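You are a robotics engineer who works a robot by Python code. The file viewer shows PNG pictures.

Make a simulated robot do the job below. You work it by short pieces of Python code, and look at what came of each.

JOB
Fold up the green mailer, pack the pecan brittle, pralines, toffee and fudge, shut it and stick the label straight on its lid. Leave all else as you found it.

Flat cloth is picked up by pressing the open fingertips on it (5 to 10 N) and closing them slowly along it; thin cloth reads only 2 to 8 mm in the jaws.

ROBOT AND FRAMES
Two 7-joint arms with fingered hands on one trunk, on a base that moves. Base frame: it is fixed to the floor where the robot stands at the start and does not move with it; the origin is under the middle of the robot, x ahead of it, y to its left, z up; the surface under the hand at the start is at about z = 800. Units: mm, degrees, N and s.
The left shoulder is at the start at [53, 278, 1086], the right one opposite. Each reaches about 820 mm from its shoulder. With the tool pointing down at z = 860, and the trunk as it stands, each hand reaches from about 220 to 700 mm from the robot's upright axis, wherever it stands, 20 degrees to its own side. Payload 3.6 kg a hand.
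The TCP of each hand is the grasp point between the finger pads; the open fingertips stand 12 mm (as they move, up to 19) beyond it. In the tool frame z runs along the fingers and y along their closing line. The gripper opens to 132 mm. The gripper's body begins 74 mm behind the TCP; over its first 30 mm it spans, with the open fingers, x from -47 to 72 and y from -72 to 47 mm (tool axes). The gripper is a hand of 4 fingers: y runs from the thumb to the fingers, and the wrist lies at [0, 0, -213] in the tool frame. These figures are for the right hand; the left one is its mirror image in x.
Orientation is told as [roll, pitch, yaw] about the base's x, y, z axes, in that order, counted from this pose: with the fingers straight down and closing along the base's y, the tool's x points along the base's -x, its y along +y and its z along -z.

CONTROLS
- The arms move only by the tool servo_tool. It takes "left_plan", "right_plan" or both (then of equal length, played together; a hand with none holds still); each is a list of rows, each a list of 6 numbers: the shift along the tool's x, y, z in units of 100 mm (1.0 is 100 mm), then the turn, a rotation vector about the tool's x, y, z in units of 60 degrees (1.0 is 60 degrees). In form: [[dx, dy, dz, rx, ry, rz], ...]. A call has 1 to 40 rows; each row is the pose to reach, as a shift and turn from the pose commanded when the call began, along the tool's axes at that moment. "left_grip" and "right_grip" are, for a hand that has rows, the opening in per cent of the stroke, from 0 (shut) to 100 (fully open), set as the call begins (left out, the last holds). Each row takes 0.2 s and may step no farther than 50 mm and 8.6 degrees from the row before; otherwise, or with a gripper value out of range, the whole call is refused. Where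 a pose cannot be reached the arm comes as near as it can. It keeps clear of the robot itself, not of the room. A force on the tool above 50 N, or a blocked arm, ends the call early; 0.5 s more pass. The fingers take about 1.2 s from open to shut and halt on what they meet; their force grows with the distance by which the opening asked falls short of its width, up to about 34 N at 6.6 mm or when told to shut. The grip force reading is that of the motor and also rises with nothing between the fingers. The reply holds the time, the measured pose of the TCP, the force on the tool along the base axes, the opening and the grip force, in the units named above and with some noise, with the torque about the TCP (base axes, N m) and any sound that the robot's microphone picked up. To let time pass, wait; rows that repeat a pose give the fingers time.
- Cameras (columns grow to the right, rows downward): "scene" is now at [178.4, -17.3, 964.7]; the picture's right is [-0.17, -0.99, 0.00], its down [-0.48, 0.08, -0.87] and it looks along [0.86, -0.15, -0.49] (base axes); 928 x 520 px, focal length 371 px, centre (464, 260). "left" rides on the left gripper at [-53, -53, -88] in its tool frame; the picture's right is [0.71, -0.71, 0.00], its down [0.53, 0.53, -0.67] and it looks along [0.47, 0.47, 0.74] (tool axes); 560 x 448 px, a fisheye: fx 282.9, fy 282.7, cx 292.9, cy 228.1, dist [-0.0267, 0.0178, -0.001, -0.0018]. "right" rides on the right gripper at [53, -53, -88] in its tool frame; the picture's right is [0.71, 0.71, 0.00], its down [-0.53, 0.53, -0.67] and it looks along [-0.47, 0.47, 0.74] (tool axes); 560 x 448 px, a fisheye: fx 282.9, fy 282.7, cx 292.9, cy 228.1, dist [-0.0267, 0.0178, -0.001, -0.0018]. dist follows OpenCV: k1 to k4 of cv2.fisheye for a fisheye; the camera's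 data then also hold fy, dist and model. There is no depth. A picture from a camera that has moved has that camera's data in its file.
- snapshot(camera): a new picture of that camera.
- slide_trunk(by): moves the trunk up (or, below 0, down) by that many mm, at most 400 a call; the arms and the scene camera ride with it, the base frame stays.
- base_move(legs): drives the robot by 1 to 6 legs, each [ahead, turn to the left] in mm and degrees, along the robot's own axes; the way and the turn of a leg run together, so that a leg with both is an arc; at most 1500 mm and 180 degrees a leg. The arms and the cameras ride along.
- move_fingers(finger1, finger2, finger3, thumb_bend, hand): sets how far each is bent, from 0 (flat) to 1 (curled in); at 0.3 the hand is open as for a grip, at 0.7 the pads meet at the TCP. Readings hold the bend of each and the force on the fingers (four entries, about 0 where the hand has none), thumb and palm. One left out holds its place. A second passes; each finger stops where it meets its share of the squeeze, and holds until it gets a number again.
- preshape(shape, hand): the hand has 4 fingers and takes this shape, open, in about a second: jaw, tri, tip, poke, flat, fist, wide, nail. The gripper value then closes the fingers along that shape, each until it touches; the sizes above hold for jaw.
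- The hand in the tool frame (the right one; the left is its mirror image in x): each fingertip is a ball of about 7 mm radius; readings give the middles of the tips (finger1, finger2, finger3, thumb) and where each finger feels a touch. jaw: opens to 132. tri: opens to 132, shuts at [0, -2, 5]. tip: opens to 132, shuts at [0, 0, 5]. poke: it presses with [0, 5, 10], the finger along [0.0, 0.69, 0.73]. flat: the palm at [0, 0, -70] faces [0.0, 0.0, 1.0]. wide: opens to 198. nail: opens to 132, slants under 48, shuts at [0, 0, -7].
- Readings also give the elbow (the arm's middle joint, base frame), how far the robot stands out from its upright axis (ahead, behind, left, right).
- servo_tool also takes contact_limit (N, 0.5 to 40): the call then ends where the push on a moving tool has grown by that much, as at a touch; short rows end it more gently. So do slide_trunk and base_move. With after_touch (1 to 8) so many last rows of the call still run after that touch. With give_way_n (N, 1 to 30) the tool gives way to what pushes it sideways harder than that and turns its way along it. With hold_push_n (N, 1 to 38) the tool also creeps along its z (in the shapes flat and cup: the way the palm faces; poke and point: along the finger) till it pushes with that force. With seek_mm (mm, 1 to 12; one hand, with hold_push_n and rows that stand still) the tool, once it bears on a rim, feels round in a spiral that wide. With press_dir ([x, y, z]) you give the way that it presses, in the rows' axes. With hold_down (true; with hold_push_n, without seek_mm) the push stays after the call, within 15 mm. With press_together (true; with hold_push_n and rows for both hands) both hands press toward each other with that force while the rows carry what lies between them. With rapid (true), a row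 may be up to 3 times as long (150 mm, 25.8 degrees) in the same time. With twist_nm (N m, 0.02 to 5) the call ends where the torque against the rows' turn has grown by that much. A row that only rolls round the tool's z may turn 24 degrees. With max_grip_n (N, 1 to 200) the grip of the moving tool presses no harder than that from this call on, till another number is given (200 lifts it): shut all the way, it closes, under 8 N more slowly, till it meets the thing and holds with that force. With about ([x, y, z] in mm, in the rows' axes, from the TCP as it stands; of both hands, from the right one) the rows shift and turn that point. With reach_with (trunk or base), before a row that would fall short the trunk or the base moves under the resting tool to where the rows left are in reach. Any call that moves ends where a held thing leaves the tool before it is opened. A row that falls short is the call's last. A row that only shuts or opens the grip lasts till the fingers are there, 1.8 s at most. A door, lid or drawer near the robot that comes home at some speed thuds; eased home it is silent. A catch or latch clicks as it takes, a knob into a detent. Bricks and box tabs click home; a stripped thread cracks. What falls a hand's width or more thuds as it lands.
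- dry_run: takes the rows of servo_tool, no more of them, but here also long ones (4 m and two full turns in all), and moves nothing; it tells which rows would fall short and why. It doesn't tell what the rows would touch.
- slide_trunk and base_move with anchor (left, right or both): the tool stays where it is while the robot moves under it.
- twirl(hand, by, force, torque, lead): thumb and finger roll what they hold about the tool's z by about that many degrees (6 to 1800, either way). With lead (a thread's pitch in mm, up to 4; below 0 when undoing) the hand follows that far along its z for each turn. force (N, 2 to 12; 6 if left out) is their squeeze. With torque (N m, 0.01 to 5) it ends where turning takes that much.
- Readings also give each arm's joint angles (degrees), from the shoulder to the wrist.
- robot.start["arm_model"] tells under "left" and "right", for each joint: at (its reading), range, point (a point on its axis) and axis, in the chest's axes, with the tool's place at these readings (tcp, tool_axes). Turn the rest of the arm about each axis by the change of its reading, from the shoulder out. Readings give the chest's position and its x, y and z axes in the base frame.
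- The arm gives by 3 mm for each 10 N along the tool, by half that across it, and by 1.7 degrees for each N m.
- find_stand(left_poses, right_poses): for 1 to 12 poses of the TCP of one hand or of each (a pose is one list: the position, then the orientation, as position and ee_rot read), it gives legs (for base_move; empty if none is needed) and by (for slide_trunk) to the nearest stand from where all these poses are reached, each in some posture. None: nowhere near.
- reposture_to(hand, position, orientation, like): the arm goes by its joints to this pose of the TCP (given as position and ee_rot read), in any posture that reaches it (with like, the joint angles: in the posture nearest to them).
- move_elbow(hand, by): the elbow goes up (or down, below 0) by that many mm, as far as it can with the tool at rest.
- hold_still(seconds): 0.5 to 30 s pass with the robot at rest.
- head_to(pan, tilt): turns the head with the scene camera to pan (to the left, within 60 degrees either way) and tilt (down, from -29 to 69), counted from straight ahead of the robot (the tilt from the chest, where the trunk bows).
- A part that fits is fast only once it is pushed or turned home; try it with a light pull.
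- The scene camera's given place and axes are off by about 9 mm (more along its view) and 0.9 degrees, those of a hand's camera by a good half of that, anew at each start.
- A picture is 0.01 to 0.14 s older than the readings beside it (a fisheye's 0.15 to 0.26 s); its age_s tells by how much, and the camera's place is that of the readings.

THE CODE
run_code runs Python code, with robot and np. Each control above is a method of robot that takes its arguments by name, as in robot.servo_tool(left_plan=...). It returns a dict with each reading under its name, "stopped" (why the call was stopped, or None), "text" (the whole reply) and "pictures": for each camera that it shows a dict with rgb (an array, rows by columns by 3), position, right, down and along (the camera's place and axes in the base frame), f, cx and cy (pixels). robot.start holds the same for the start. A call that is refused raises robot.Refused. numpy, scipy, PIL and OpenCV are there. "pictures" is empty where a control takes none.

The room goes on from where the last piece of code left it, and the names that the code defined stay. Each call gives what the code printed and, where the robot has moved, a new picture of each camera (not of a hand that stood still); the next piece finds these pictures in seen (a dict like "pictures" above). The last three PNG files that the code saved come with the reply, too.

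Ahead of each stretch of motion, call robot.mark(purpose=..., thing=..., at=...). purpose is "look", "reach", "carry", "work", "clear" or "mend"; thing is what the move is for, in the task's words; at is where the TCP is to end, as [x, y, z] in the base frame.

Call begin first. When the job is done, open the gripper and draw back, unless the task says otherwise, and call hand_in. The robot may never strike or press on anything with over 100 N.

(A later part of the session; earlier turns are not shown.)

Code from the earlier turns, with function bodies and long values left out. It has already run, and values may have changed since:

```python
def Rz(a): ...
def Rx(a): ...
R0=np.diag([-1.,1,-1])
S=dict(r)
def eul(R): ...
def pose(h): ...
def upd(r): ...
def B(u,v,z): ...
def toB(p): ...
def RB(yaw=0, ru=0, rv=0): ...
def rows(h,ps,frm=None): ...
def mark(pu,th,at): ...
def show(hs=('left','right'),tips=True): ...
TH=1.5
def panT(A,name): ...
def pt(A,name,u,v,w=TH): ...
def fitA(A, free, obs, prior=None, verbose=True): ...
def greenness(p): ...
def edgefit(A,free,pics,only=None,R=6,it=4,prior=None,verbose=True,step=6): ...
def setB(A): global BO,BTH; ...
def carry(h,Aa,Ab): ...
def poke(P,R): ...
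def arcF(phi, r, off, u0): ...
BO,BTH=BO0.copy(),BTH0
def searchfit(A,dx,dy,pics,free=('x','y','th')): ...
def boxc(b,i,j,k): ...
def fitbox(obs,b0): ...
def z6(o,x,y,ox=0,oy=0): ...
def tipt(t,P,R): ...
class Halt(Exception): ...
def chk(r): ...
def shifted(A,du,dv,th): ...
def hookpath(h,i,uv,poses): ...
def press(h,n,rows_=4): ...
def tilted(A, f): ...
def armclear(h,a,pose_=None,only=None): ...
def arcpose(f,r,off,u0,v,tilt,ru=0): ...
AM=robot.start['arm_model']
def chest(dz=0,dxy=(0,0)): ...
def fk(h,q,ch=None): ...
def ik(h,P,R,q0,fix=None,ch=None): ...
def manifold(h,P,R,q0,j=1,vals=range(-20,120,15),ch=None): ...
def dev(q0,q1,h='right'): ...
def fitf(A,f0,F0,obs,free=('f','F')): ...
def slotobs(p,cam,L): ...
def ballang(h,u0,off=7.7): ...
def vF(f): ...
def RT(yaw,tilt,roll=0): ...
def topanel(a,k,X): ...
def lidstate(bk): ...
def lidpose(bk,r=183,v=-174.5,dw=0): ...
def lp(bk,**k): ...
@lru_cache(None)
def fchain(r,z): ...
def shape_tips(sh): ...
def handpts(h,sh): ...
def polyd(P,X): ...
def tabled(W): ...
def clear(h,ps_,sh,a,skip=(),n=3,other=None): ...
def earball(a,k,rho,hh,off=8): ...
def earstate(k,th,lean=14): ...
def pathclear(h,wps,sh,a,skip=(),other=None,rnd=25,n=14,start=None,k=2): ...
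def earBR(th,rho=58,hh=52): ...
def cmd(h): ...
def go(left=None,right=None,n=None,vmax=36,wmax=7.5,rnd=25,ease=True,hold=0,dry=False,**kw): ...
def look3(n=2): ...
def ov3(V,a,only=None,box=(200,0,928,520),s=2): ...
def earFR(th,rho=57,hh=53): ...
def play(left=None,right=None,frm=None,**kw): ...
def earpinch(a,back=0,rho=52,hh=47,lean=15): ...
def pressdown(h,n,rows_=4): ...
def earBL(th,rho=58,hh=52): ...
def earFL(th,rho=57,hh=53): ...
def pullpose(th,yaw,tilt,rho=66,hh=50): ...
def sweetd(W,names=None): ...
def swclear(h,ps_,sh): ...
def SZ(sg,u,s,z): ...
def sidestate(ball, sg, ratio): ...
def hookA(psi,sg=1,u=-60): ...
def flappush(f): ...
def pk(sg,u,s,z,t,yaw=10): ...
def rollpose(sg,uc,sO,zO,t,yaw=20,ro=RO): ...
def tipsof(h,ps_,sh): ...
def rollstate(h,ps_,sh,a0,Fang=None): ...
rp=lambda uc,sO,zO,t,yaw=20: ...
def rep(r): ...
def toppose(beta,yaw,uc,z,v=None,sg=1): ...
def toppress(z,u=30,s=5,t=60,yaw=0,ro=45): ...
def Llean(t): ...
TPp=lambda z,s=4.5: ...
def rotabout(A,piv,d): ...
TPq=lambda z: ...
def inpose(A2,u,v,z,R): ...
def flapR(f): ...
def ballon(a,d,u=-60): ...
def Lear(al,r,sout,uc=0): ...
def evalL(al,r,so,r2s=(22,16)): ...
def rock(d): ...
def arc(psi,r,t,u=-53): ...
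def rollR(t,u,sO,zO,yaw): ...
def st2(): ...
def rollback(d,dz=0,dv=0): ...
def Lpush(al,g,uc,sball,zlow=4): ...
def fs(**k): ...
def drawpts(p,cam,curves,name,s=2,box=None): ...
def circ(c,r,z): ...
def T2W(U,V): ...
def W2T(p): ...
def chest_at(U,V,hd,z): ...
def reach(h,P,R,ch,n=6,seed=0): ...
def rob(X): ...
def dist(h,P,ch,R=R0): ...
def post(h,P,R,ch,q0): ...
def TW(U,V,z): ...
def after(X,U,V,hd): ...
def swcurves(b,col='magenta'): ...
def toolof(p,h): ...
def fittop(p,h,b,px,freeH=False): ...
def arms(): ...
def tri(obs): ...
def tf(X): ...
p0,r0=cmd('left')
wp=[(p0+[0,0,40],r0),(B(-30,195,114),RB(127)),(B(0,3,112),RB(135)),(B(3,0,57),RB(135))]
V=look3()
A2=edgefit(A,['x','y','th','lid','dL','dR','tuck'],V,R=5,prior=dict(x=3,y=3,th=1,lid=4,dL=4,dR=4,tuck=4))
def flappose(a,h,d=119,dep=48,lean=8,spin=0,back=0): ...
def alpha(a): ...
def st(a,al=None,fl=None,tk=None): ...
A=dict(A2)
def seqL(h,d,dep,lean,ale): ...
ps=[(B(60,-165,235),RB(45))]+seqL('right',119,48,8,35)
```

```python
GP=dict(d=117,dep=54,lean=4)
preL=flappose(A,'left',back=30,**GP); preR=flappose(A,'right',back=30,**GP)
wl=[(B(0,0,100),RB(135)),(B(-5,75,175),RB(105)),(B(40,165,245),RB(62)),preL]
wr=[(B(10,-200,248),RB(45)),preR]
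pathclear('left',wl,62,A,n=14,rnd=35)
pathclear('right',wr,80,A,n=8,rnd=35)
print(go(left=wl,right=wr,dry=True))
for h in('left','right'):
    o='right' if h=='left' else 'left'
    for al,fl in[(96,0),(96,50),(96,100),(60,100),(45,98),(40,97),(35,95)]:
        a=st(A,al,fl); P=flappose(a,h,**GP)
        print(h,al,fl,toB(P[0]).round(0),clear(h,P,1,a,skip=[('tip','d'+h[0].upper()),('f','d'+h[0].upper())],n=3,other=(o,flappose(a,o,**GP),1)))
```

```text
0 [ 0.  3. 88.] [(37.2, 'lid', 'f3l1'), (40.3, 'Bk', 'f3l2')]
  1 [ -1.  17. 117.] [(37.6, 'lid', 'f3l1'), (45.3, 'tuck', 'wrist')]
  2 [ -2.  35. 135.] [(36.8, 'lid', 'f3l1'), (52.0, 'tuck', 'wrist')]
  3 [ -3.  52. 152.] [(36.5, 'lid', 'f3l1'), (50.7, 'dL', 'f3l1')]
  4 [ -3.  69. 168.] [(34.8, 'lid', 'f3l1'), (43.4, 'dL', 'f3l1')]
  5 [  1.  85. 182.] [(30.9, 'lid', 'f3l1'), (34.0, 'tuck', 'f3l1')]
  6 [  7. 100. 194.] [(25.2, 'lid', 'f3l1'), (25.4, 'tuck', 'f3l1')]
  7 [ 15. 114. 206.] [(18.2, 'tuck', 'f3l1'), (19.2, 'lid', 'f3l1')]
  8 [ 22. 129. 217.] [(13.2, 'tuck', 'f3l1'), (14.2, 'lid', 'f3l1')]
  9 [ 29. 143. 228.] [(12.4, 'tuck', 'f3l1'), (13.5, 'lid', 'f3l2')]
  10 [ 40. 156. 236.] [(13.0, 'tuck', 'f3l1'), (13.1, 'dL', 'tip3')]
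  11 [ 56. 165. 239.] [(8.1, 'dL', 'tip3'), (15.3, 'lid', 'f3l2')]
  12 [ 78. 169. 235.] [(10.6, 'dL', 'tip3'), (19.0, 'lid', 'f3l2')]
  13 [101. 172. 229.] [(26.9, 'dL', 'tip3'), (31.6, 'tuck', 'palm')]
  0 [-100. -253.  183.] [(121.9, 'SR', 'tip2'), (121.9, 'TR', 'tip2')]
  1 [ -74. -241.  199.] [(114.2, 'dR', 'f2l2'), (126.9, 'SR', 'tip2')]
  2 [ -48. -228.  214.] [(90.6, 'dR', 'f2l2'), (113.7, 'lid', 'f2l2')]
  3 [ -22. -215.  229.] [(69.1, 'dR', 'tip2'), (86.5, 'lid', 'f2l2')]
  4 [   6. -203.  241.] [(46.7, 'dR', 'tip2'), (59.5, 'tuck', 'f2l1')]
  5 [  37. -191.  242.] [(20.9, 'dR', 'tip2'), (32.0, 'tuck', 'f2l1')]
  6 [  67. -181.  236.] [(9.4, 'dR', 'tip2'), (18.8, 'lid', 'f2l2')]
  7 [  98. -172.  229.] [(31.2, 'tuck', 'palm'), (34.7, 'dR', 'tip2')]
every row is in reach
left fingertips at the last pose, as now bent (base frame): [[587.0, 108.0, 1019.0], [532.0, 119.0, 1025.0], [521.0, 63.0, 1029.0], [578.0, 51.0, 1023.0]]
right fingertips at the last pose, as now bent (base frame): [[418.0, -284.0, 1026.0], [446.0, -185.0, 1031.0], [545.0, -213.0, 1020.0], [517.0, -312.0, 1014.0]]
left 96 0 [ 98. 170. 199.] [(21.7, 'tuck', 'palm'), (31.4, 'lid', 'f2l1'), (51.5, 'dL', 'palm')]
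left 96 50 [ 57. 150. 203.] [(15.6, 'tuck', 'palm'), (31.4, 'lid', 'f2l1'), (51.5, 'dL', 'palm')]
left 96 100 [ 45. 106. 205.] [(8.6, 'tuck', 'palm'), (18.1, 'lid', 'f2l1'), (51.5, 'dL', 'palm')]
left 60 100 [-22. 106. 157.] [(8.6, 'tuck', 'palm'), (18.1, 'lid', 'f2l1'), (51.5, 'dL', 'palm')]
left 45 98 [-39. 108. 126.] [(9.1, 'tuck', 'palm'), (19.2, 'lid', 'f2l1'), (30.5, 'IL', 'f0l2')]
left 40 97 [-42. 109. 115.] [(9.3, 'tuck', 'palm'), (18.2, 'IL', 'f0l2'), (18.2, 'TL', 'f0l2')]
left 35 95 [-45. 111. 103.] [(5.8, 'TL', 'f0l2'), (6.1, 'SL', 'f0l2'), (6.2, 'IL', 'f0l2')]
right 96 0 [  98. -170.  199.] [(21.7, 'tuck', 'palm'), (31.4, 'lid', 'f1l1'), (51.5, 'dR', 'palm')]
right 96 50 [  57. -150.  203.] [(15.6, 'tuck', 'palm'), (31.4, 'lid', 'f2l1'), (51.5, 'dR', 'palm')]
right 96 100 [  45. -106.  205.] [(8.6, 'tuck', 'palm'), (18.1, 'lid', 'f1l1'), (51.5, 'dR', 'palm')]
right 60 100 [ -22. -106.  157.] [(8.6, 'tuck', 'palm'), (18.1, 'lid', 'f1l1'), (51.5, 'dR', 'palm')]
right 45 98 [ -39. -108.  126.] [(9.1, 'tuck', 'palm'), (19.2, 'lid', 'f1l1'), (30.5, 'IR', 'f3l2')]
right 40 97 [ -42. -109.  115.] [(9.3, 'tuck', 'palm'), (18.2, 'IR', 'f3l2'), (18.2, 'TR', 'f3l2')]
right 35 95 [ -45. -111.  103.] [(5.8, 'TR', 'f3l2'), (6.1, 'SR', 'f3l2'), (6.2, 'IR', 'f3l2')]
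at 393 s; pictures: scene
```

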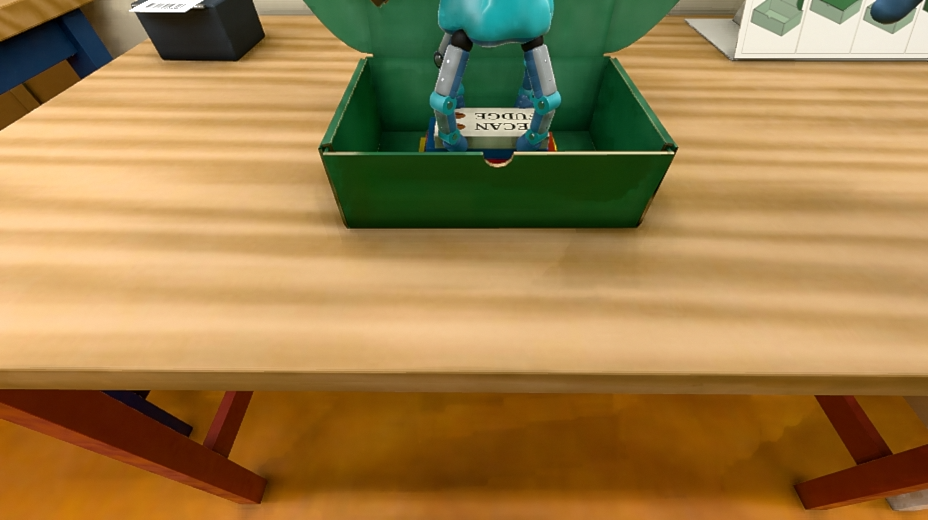

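```python
mark('clear','fudge',B(0,0,100))
chk(upd(robot.servo_tool(left_plan=[[0,0,0,0,0,0]]*2,left_grip=62)))
mark('look','lid of the green mailer',pose('left')[0])
upd(robot.head_to(pan=0,tilt=26))
V=look3()
A2=edgefit(A,['x','y','th','lid','dL','dR','tuck'],V,R=5,prior=dict(x=3,y=3,th=1,lid=4,dL=4,dR=4,tuck=4))
ov3(V,A2,box=(200,0,728,420),s=2.4)
```

```text
{'x': 421.2, 'y': -61.8, 'th': -11.9, 'lid': -1.6, 'dL': 0.4, 'dR': 3.9, 'tuck': 1.4} n {'Bk': 0, 'F': 140, 'IL': 22, 'IR': 31, 'SL': 59, 'SR': 88, 'TL': 33, 'TR': 36, 'base': 114, 'dL': 32, 'dR': 64, 'eBL': 2, 'eBR': 9, 'eFL': 31, 'eFR': 29, 'lid': 9, 'tuck': 23} med 0.86
at 396 s; pictures: scene, left, a.png, b.png
```

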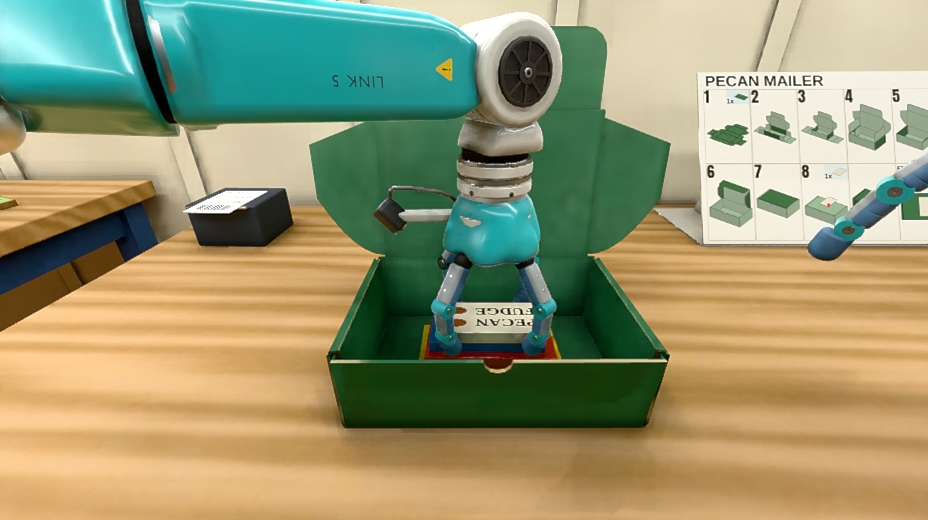

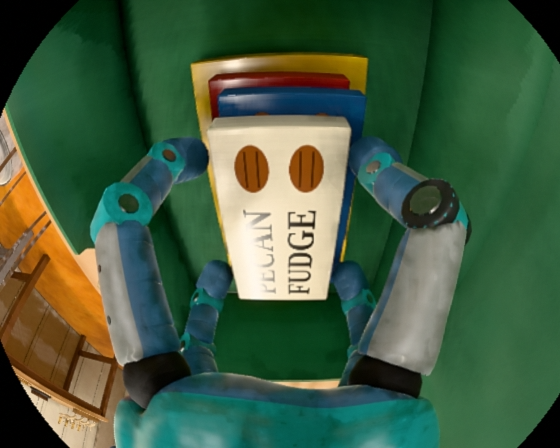

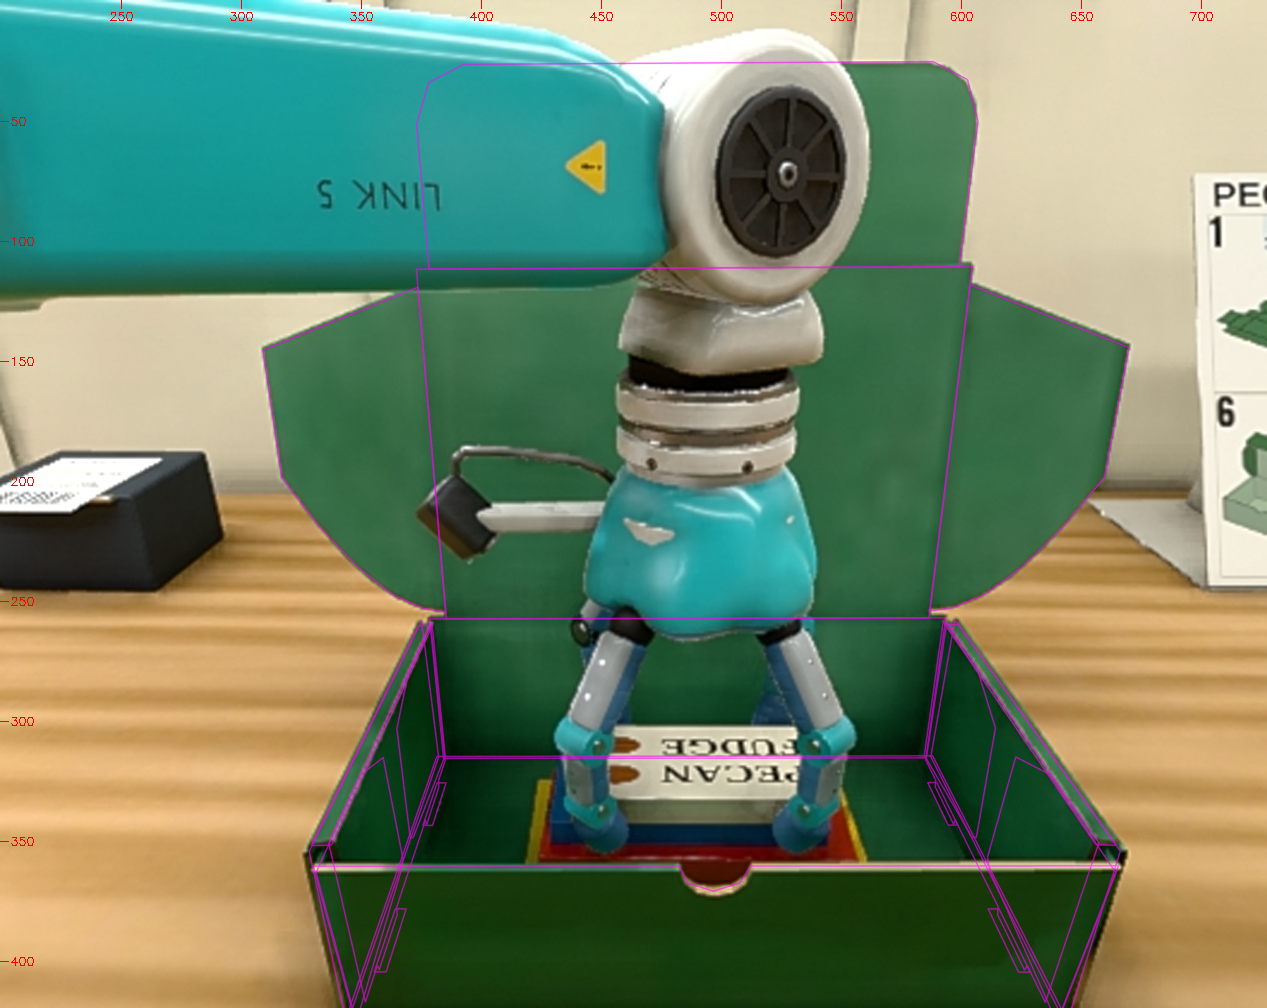

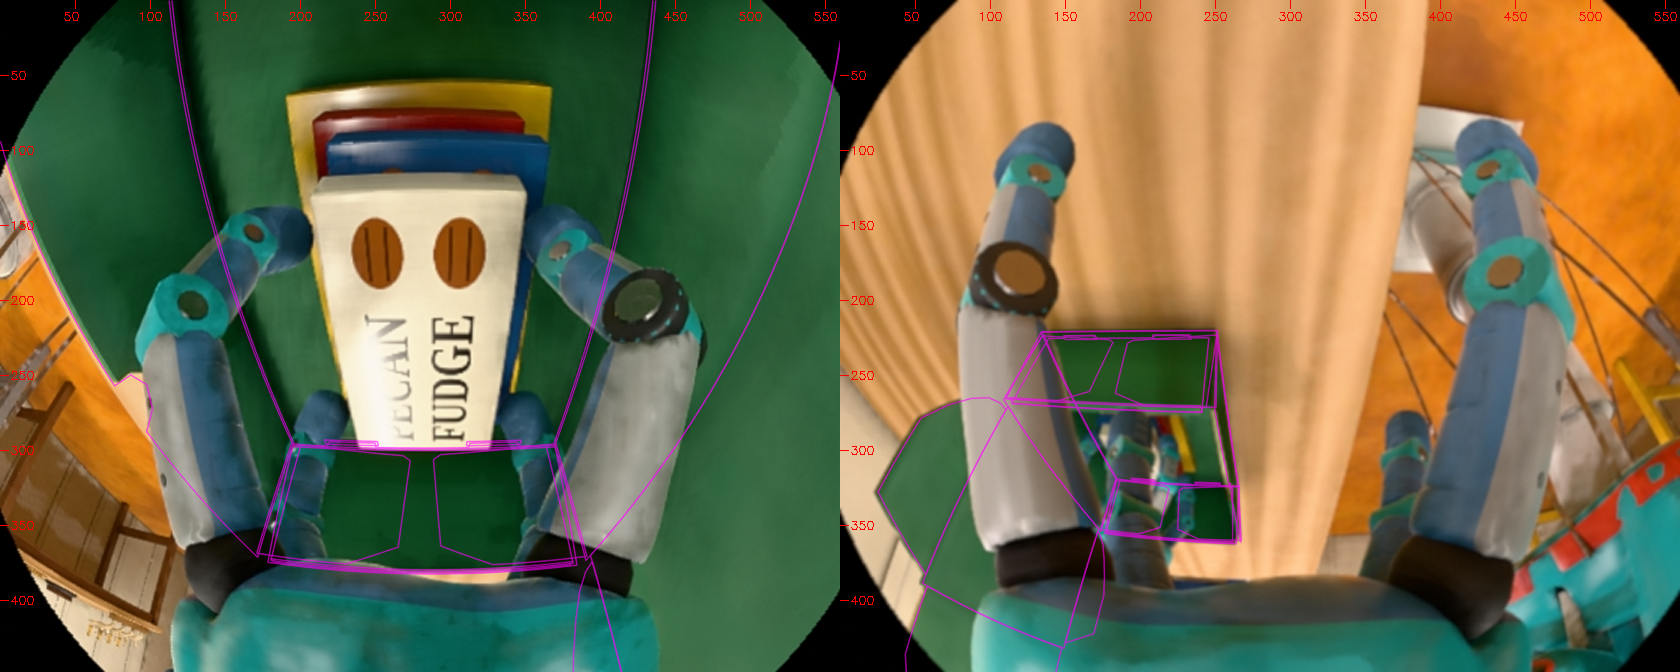

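```python
A=dict(A2); setB(A)
preL=flappose(A,'left',back=28,**GP); preR=flappose(A,'right',back=28,**GP)
p0,r0=cmd('left')
wl=[(p0+[0,0,50],r0),(B(-12,80,180),RB(105)),(B(38,172,256),RB(62)),preL]
wr=[(B(25,-196,258),RB(45)),preR]
pathclear('left',wl,68,A,n=14,rnd=30)
pathclear('right',wr,68,A,n=8,rnd=30)
mark('reach','dust flaps of the lid',flappose(A,'left',**GP)[0])
chk(go(left=wl,right=wr,rnd=30,left_grip=66,right_grip=66))
show()
V=look3()
A2=edgefit(A,['x','y','th','lid','dL','dR','tuck'],V,R=5,prior=dict(x=3,y=3,th=1,lid=4,dL=4,dR=4,tuck=4))
ov3(V,A2,box=(200,0,728,420),s=2.4)
```

```text
0 [ 2.  3. 87.] [(34.3, 'lid', 'f3l1'), (37.4, 'Bk', 'f3l2')]
  1 [ -1.  17. 117.] [(35.9, 'lid', 'f3l1'), (49.2, 'F', 'tip1')]
  2 [ -4.  35. 136.] [(36.7, 'lid', 'f3l1'), (57.1, 'dL', 'f3l1')]
  3 [ -7.  54. 154.] [(38.1, 'lid', 'f3l1'), (50.2, 'dL', 'f3l1')]
  4 [ -9.  72. 172.] [(38.7, 'lid', 'f3l1'), (44.8, 'dL', 'f3l1')]
  5 [ -6.  88. 187.] [(35.3, 'lid', 'f3l1'), (37.6, 'tuck', 'f3l1')]
  6 [  1. 104. 200.] [(28.7, 'lid', 'f3l1'), (29.4, 'dL', 'f3l1')]
  7 [  9. 119. 212.] [(21.7, 'lid', 'f3l1'), (21.8, 'dL', 'f3l1')]
  8 [ 17. 134. 225.] [(17.3, 'lid', 'f3l2'), (18.1, 'dL', 'f3l2')]
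  9 [ 26. 149. 237.] [(19.3, 'tuck', 'f3l1'), (19.4, 'dL', 'tip3')]
  10 [ 36. 162. 247.] [(20.8, 'dL', 'tip3'), (20.8, 'tuck', 'f3l1')]
  11 [ 52. 170. 248.] [(17.4, 'dL', 'tip3'), (20.1, 'tuck', 'f3l1')]
  12 [ 75. 172. 238.] [(14.4, 'dL', 'tip3'), (20.7, 'lid', 'tip3')]
  13 [100. 172. 227.] [(29.1, 'dL', 'tip3'), (31.0, 'tuck', 'palm')]
  0 [ -99. -253.  184.] [(125.8, 'SR', 'tip2'), (125.8, 'TR', 'tip2')]
  1 [ -73. -241.  200.] [(115.7, 'dR', 'f2l1'), (130.9, 'SR', 'tip2')]
  2 [ -46. -229.  216.] [(91.5, 'dR', 'f2l2'), (116.2, 'lid', 'f2l1')]
  3 [ -19. -216.  231.] [(71.4, 'dR', 'f2l2'), (89.3, 'lid', 'f2l1')]
  4 [   7. -204.  247.] [(53.2, 'dR', 'tip2'), (64.5, 'tuck', 'f2l1')]
  5 [  38. -192.  251.] [(31.3, 'dR', 'tip2'), (36.3, 'tuck', 'f2l1')]
  6 [  67. -181.  240.] [(12.0, 'dR', 'tip2'), (22.5, 'lid', 'f2l2')]
  7 [  96. -171.  227.] [(29.1, 'dR', 'tip1'), (30.9, 'tuck', 'palm')]
t 399.9 stopped None
left B [102.  169.6 230.4] eulB [ 1.5  6.6 46.1] F_B [-0.1  0.4  0.7] T [ 0.01 -0.01 -0.03] open 85.5 gf 0.0 ff [0.0, 0.0, 0.0, 0.1, 0.1, 0.0]
   tipsB [[136.6, 204.9, 219.9], [64.7, 204.4, 226.3], [67.3, 132.9, 230.8], [136.7, 133.9, 224.2]] j [90.4, 25.8, -64.1, 41.5, -89.2, 99.9, -10.5]
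right B [  96.9 -172.2  225.8] eulB [ 6.4  1.4 40.9] F_B [-1.  -0.3 -0.1] T [ 0.   -0.02  0.01] open 86.6 gf 0.0 ff [0.0, 0.0, 0.0, 0.1, 0.0, 0.0]
   tipsB [[58.7, -205.4, 222.2], [63.8, -134.2, 225.8], [134.0, -138.8, 218.2], [129.4, -209.3, 213.9]] j [87.0, 35.1, -64.6, 51.9, 92.5, -99.0, -95.7]
{'x': 420.4, 'y': -61.3, 'th': -11.9, 'lid': -1.3, 'dL': -0.2, 'dR': 4.0, 'tuck': -2.7} n {'Bk': 83, 'F': 126, 'IL': 26, 'IR': 6, 'SL': 78, 'SR': 108, 'TL': 43, 'TR': 27, 'base': 136, 'dL': 92, 'dR': 74, 'eBL': 11, 'eBR': 35, 'eFL': 28, 'eFR': 31, 'lid': 65, 'tuck': 76} med 0.86
at 400 s; pictures: scene, right, left, a.png, b.png
```

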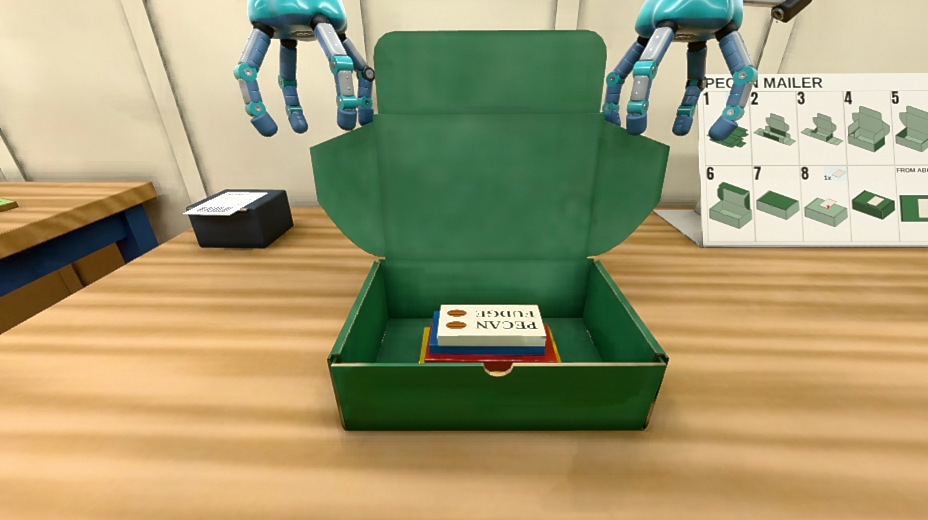

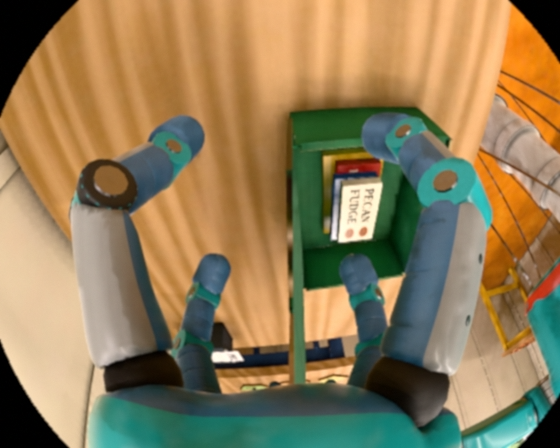

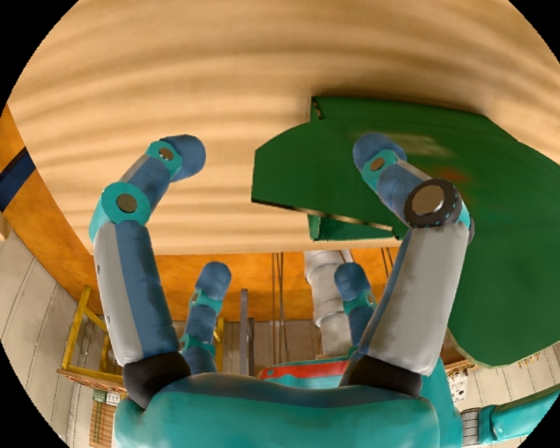

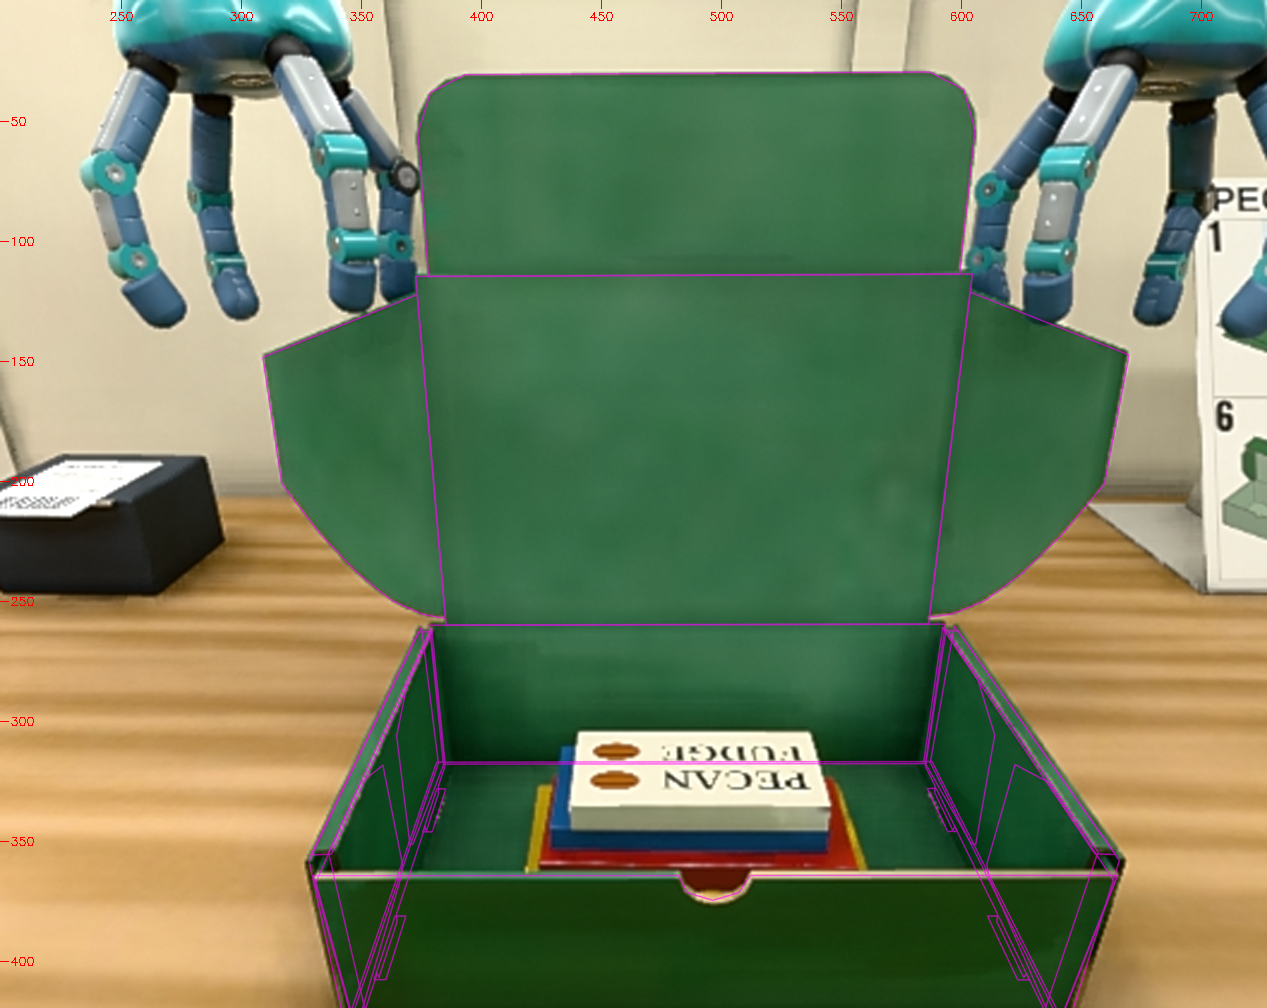

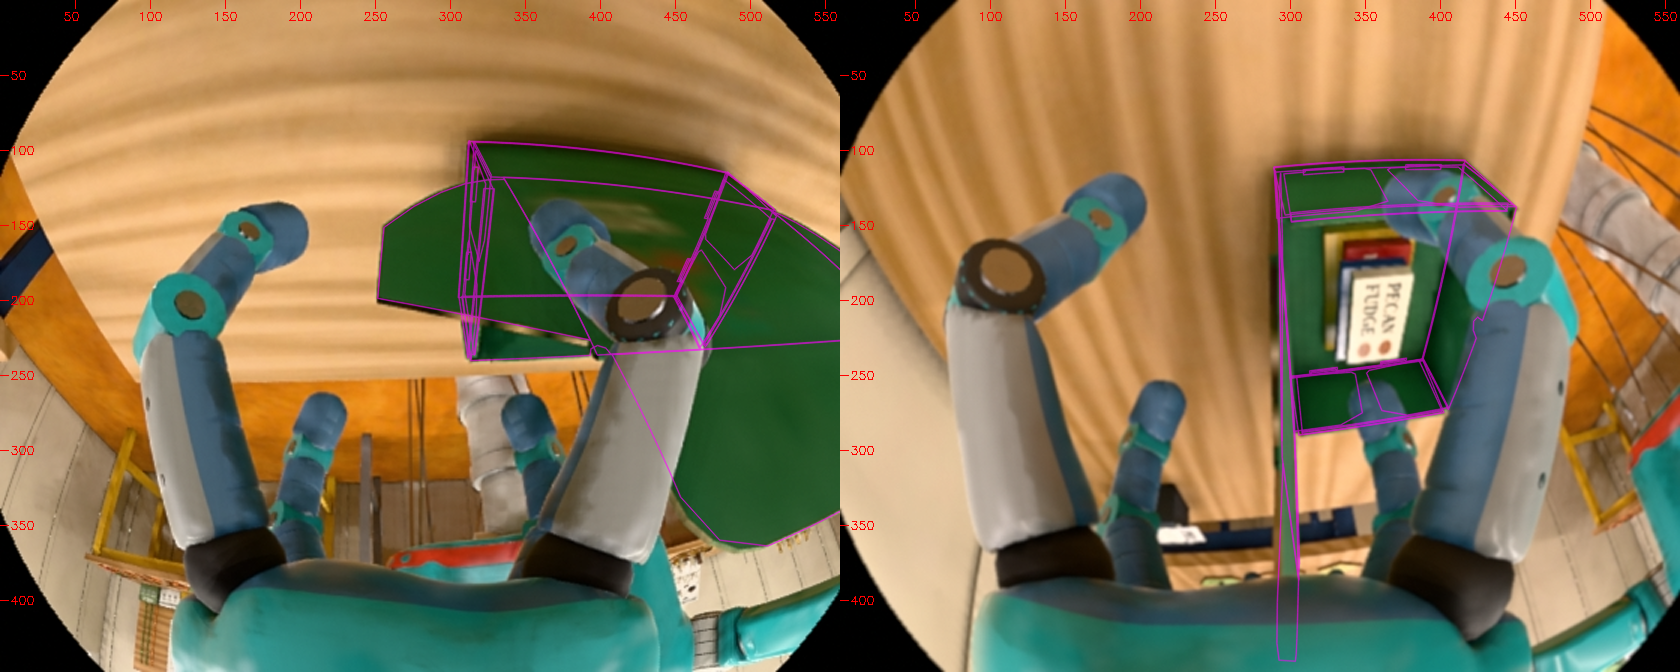

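```python
A=dict(A2,dR=3); setB(A)
AL=edgefit(A,['x','y','z'],[V[2]],R=4,prior=dict(x=3,y=3,z=3))
AR=edgefit(A,['x','y','z'],[V[1]],R=4,prior=dict(x=3,y=3,z=3))
tl=toolof(V[2][0],'left'); tr=toolof(V[1][0],'right')
cl,cr=cmd('left'),cmd('right')
print(toB(tl[0]).round(1),toB(cl[0]).round(1),toB(tr[0]).round(1),toB(cr[0]).round(1))
gl=flappose(A,'left',**GP); gr=flappose(A,'right',**GP)
print(toB(gl[0]).round(1),toB(gr[0]).round(1))
print((toB(flappose(AL,'left',**GP)[0])-toB(tl[0])+toB(cl[0])).round(1),(toB(flappose(AR,'right',**GP)[0])-toB(tr[0])+toB(cr[0])).round(1))
```

```text
{'x': 418.5, 'y': -60.6, 'z': 799.4} n {'Bk': 62, 'F': 26, 'IL': 1, 'IR': 1, 'SL': 12, 'SR': 14, 'TL': 5, 'TR': 0, 'base': 44, 'dL': 26, 'dR': 10, 'eBL': 5, 'eBR': 12, 'eFL': 7, 'eFR': 2, 'lid': 4, 'tuck': 10} med 0.42
{'x': 420.5, 'y': -58.1, 'z': 796.4} n {'Bk': 21, 'F': 14, 'IL': 25, 'IR': 0, 'SL': 27, 'SR': 52, 'TL': 15, 'TR': 1, 'base': 43, 'dL': 32, 'dR': 21, 'eBL': 8, 'eBR': 20, 'eFL': 11, 'eFR': 15, 'lid': 54, 'tuck': 22} med 0.79
[101.9 171.3 230.3] [101.5 170.2 228.1] [  98.6 -171.5  225.5] [  97.7 -172.6  225.8]
[ 97.1 169.6 199.2] [  94.2 -169.6  199.5]
[ 94.7 169.  196.4] [  92.7 -167.5  196.2]
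at 400 s; pictures: scene
```

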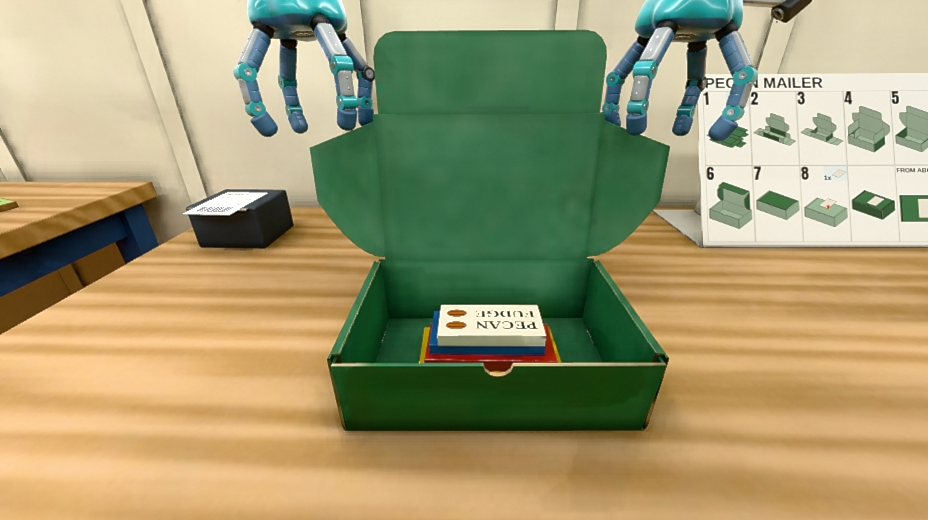

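```python
gl=(B(95.5,169.2,197.5),gl[1]); gr=(B(93.3,-168.3,197.5),gr[1])
chk(go(left=[gl],right=[gr],n=4,left_grip=28,right_grip=28))
chk(upd(robot.servo_tool(left_plan=[[0,0,0,0,0,0]]*2,right_plan=[[0,0,0,0,0,0]]*2,left_grip=0,right_grip=0,max_grip_n=20)))
show()
V=look3()
A2=edgefit(A,['x','y','th','lid','dL','dR','tuck'],V,R=5,prior=dict(x=3,y=3,th=1,lid=4,dL=4,dR=4,tuck=4))
ov3(V,A2,box=(250,0,728,440),s=2)
```

```text
t 403.7 stopped None
left B [ 95.7 168.6 198.5] eulB [ 0.9  6.7 44.8] F_B [-0.9  0.1 -0.5] T [0.04 0.05 0.03] open 2.5 gf 20.1 ff [20.4, 21.6, 17.2, 0.1, 19.6, 0.0]
   tipsB [[100.0, 172.9, 193.2], [90.3, 173.7, 193.7], [89.2, 162.5, 195.4], [100.5, 163.1, 193.8]] j [86.6, 27.4, -64.5, 47.4, -89.8, 96.7, -8.7]
right B [  93.1 -168.7  198.1] eulB [ 6.3  1.2 41.8] F_B [-0.6  0.5  0.5] T [0.01 0.01 0.  ] open 3.6 gf 20.3 ff [16.0, 17.2, 21.0, 0.0, 22.8, 0.0]
   tipsB [[85.5, -174.4, 194.2], [87.7, -163.2, 194.5], [98.0, -163.7, 193.0], [97.2, -172.6, 192.5]] j [83.9, 35.5, -64.7, 55.8, 91.2, -96.5, -94.5]
   | left_mean force: [0.09, 0.19, 0.21] | left_touch: [[-5.0, 1.9, 5.6], [-2.1, 5.0, 6.6], [4.9, -2.1, 5.1], [2.0, -4.2, 5.4]] | right_mean force: [-0.11, 0.2, 0.03] | right_touch: [[5.9, -3.5, 6.3], [-3.6, 5.8, 6.4], [-4.0, 0.7, 6.5], [1.0, -2.9, 3.8]]
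{'x': 420.3, 'y': -61.3, 'th': -11.8, 'lid': -0.5, 'dL': -2.6, 'dR': 4.8, 'tuck': -2.7} n {'Bk': 67, 'F': 134, 'IL': 6, 'IR': 5, 'SL': 53, 'SR': 105, 'TL': 29, 'TR': 30, 'base': 143, 'dL': 56, 'dR': 54, 'eBL': 7, 'eBR': 24, 'eFL': 12, 'eFR': 33, 'lid': 47, 'tuck': 65} med 0.58
at 404 s; pictures: scene, right, left, a.png, b.png
```

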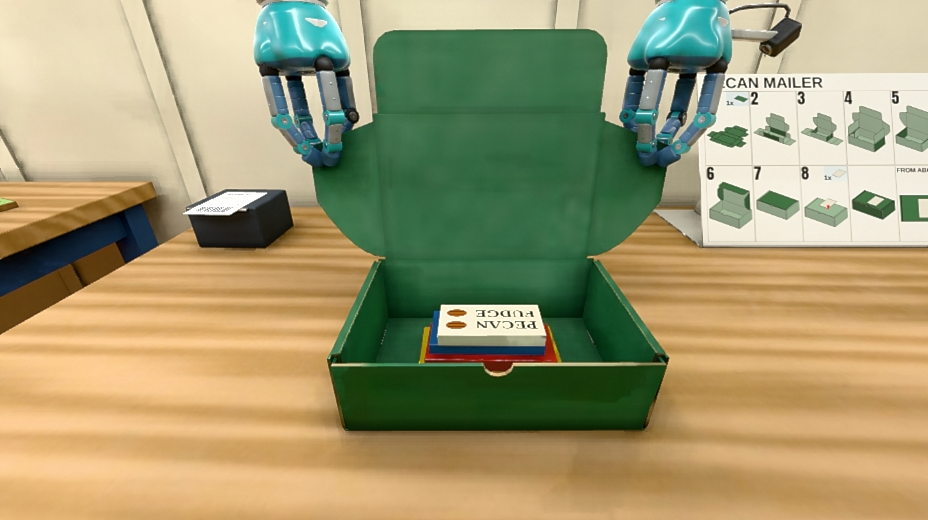

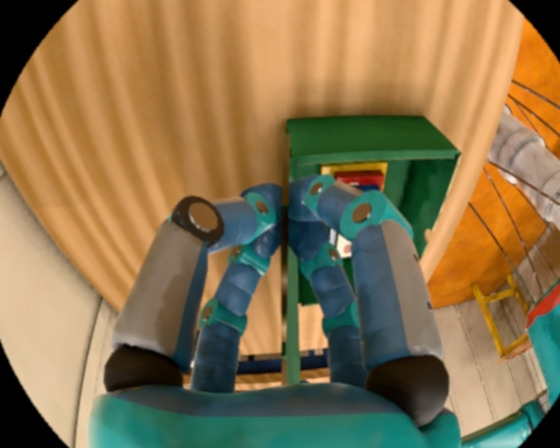

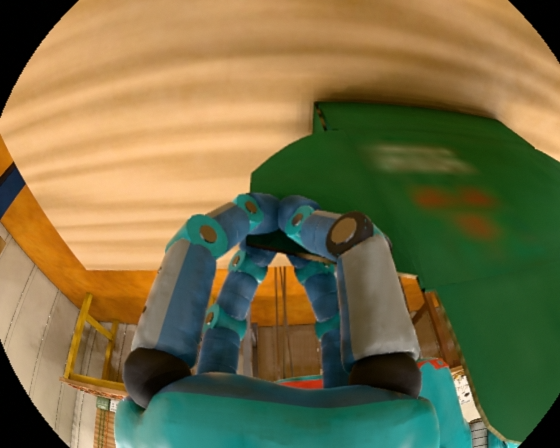

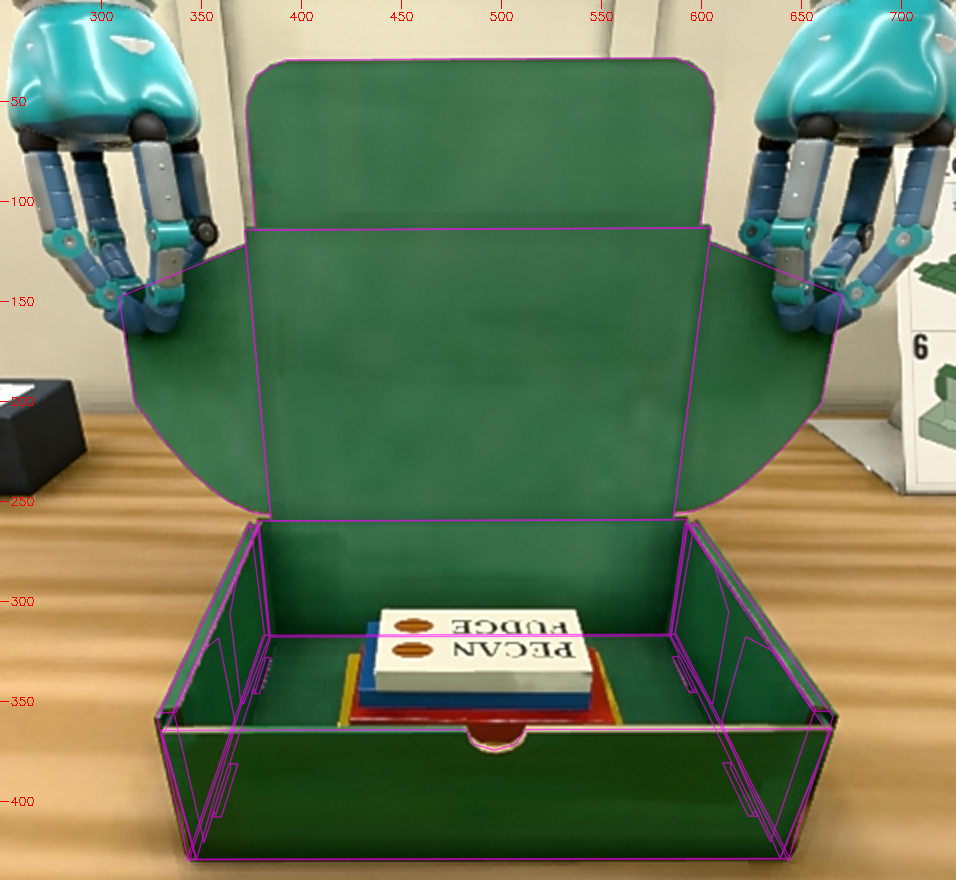

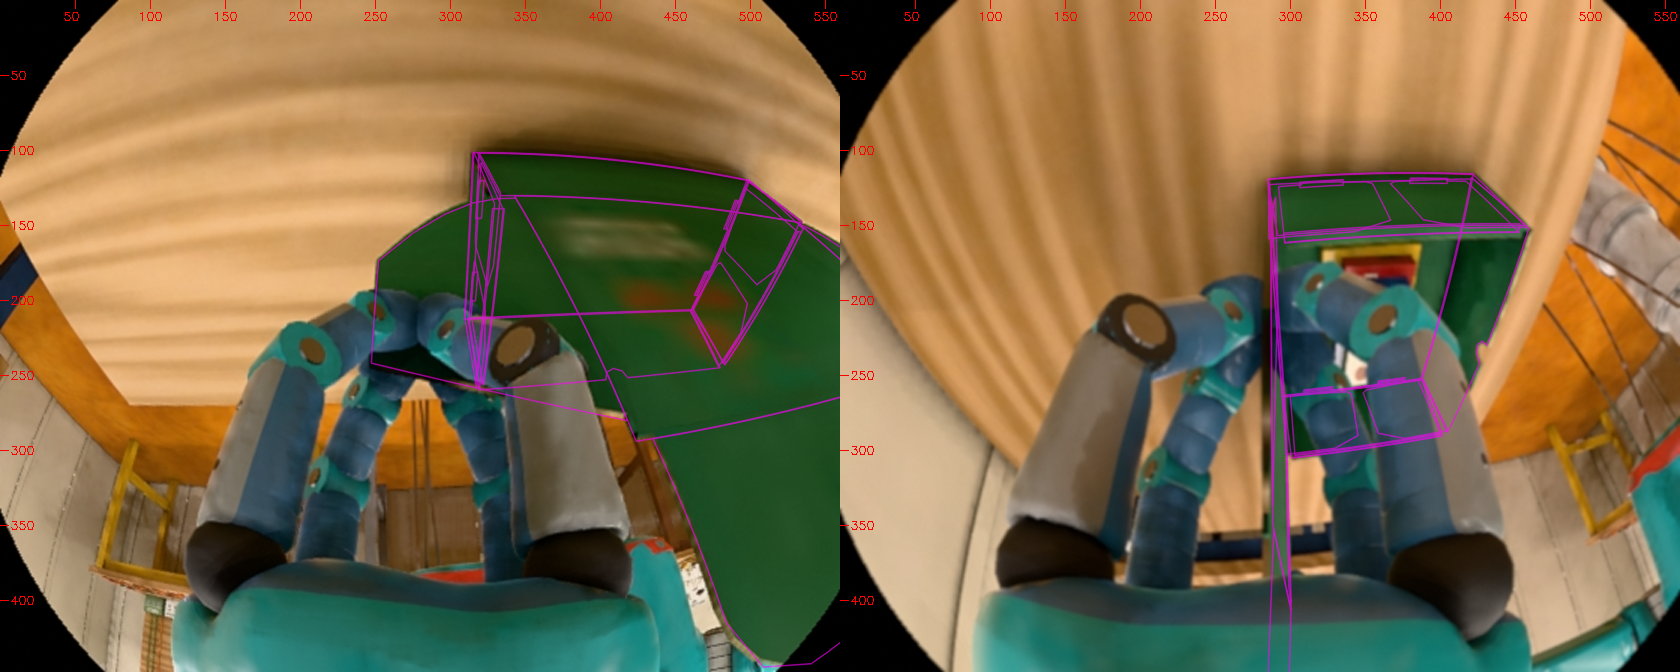

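```python
A=dict(A2,lid=-1,dL=0,dR=3); setB(A)
def grasprel(a,h,P=None):
    T=panT(a,'dL' if h=='left' else 'dR'); p,R=P or cmd(h)
    return (T[:3,:3].T@(p-T[:3,3]),T[:3,:3].T@R)
def onflap(a,h,g,lead=0):
    T=panT(a,'dL' if h=='left' else 'dR'); s=1 if h=='left' else -1
    R=T[:3,:3]@g[1]; p=T[:3,3]+T[:3,:3]@g[0]
    tip=p+R@np.array([0,0,5.]); R2=T[:3,:3]@Rx(s*lead)@g[1]
    return (tip-R2@np.array([0,0,5.]),R2)
G={h:grasprel(A,h) for h in('left','right')}
print({h:(G[h][0]-[157.5,0,0]).round(1) for h in G})
def flapstate(f): return dict(A,dL=f,dR=3+f*0.97)
fs=[2,7,13.5,20.5,27.5,34.5,41.5,47,50]; ld=[2,4,5,6,6,6,6,6,6]
PL=[onflap(flapstate(f),'left',G['left'],l) for f,l in zip(fs,ld)]
PR=[onflap(flapstate(f),'right',G['right'],l) for f,l in zip(fs,ld)]
mark('work','dust flaps of the lid',PL[-1][0])
play(left=PL,right=PR)
show()
V=look3()
A2=edgefit(dict(flapstate(50)),['x','y','th','lid','dL','dR'],V,R=6,prior=dict(x=3,y=3,th=1,lid=5,dL=8,dR=8))
ov3(V,A2,box=(250,0,728,440),s=2)
```

```text
{'left': array([119.4, 168.8,   0.8]), 'right': array([ 120.5, -169.1,    1.4])}
t 406.0 stopped None
left B [ 55.6 149.  200.7] eulB [  2.3   2.4 100.3] F_B [ 0.  -3.5 -1. ] T [-0.03 -0.02 -0.23] open 2.9 gf 20.0 ff [30.8, 20.2, 29.6, 0.1, 18.7, 0.0]
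   tipsB [[54.3, 155.4, 195.9], [48.2, 147.8, 196.1], [56.7, 140.9, 195.7], [62.7, 150.2, 195.8]] j [84.4, 33.7, -64.6, 69.7, -90.7, 95.0, 62.1]
right B [  53.6 -147.   201.7] eulB [  2.3   2.7 -12.4] F_B [ 0.4  2.7 -2. ] T [0.09 0.02 0.25] open 3.6 gf 20.6 ff [13.7, 28.0, 18.1, 0.1, 31.9, 0.1]
   tipsB [[45.8, -145.2, 198.1], [55.3, -137.5, 197.2], [59.4, -148.5, 196.8], [52.7, -152.9, 196.5]] j [82.4, 40.6, -64.6, 74.4, 90.8, -94.9, -27.2]
   | left_touch: [[-5.9, 3.0, 8.5], [-2.0, 4.2, 4.9], [6.3, -1.9, 7.2], [1.2, -3.8, 4.5]] | right_touch: [[4.7, -2.0, 4.0], [-3.7, 6.9, 8.6], [-2.8, 0.5, 5.5], [0.9, -3.7, 5.2]]
{'x': 423.3, 'y': -62.0, 'th': -11.9, 'lid': -0.2, 'dL': 53.6, 'dR': 55.8} n {'Bk': 60, 'F': 152, 'IL': 22, 'IR': 13, 'SL': 112, 'SR': 85, 'TL': 52, 'TR': 28, 'base': 141, 'dL': 47, 'dR': 52, 'eBL': 17, 'eBR': 28, 'eFL': 36, 'eFR': 28, 'lid': 78, 'tuck': 100} med 0.92
at 406 s; pictures: scene, right, left, a.png, b.png
```

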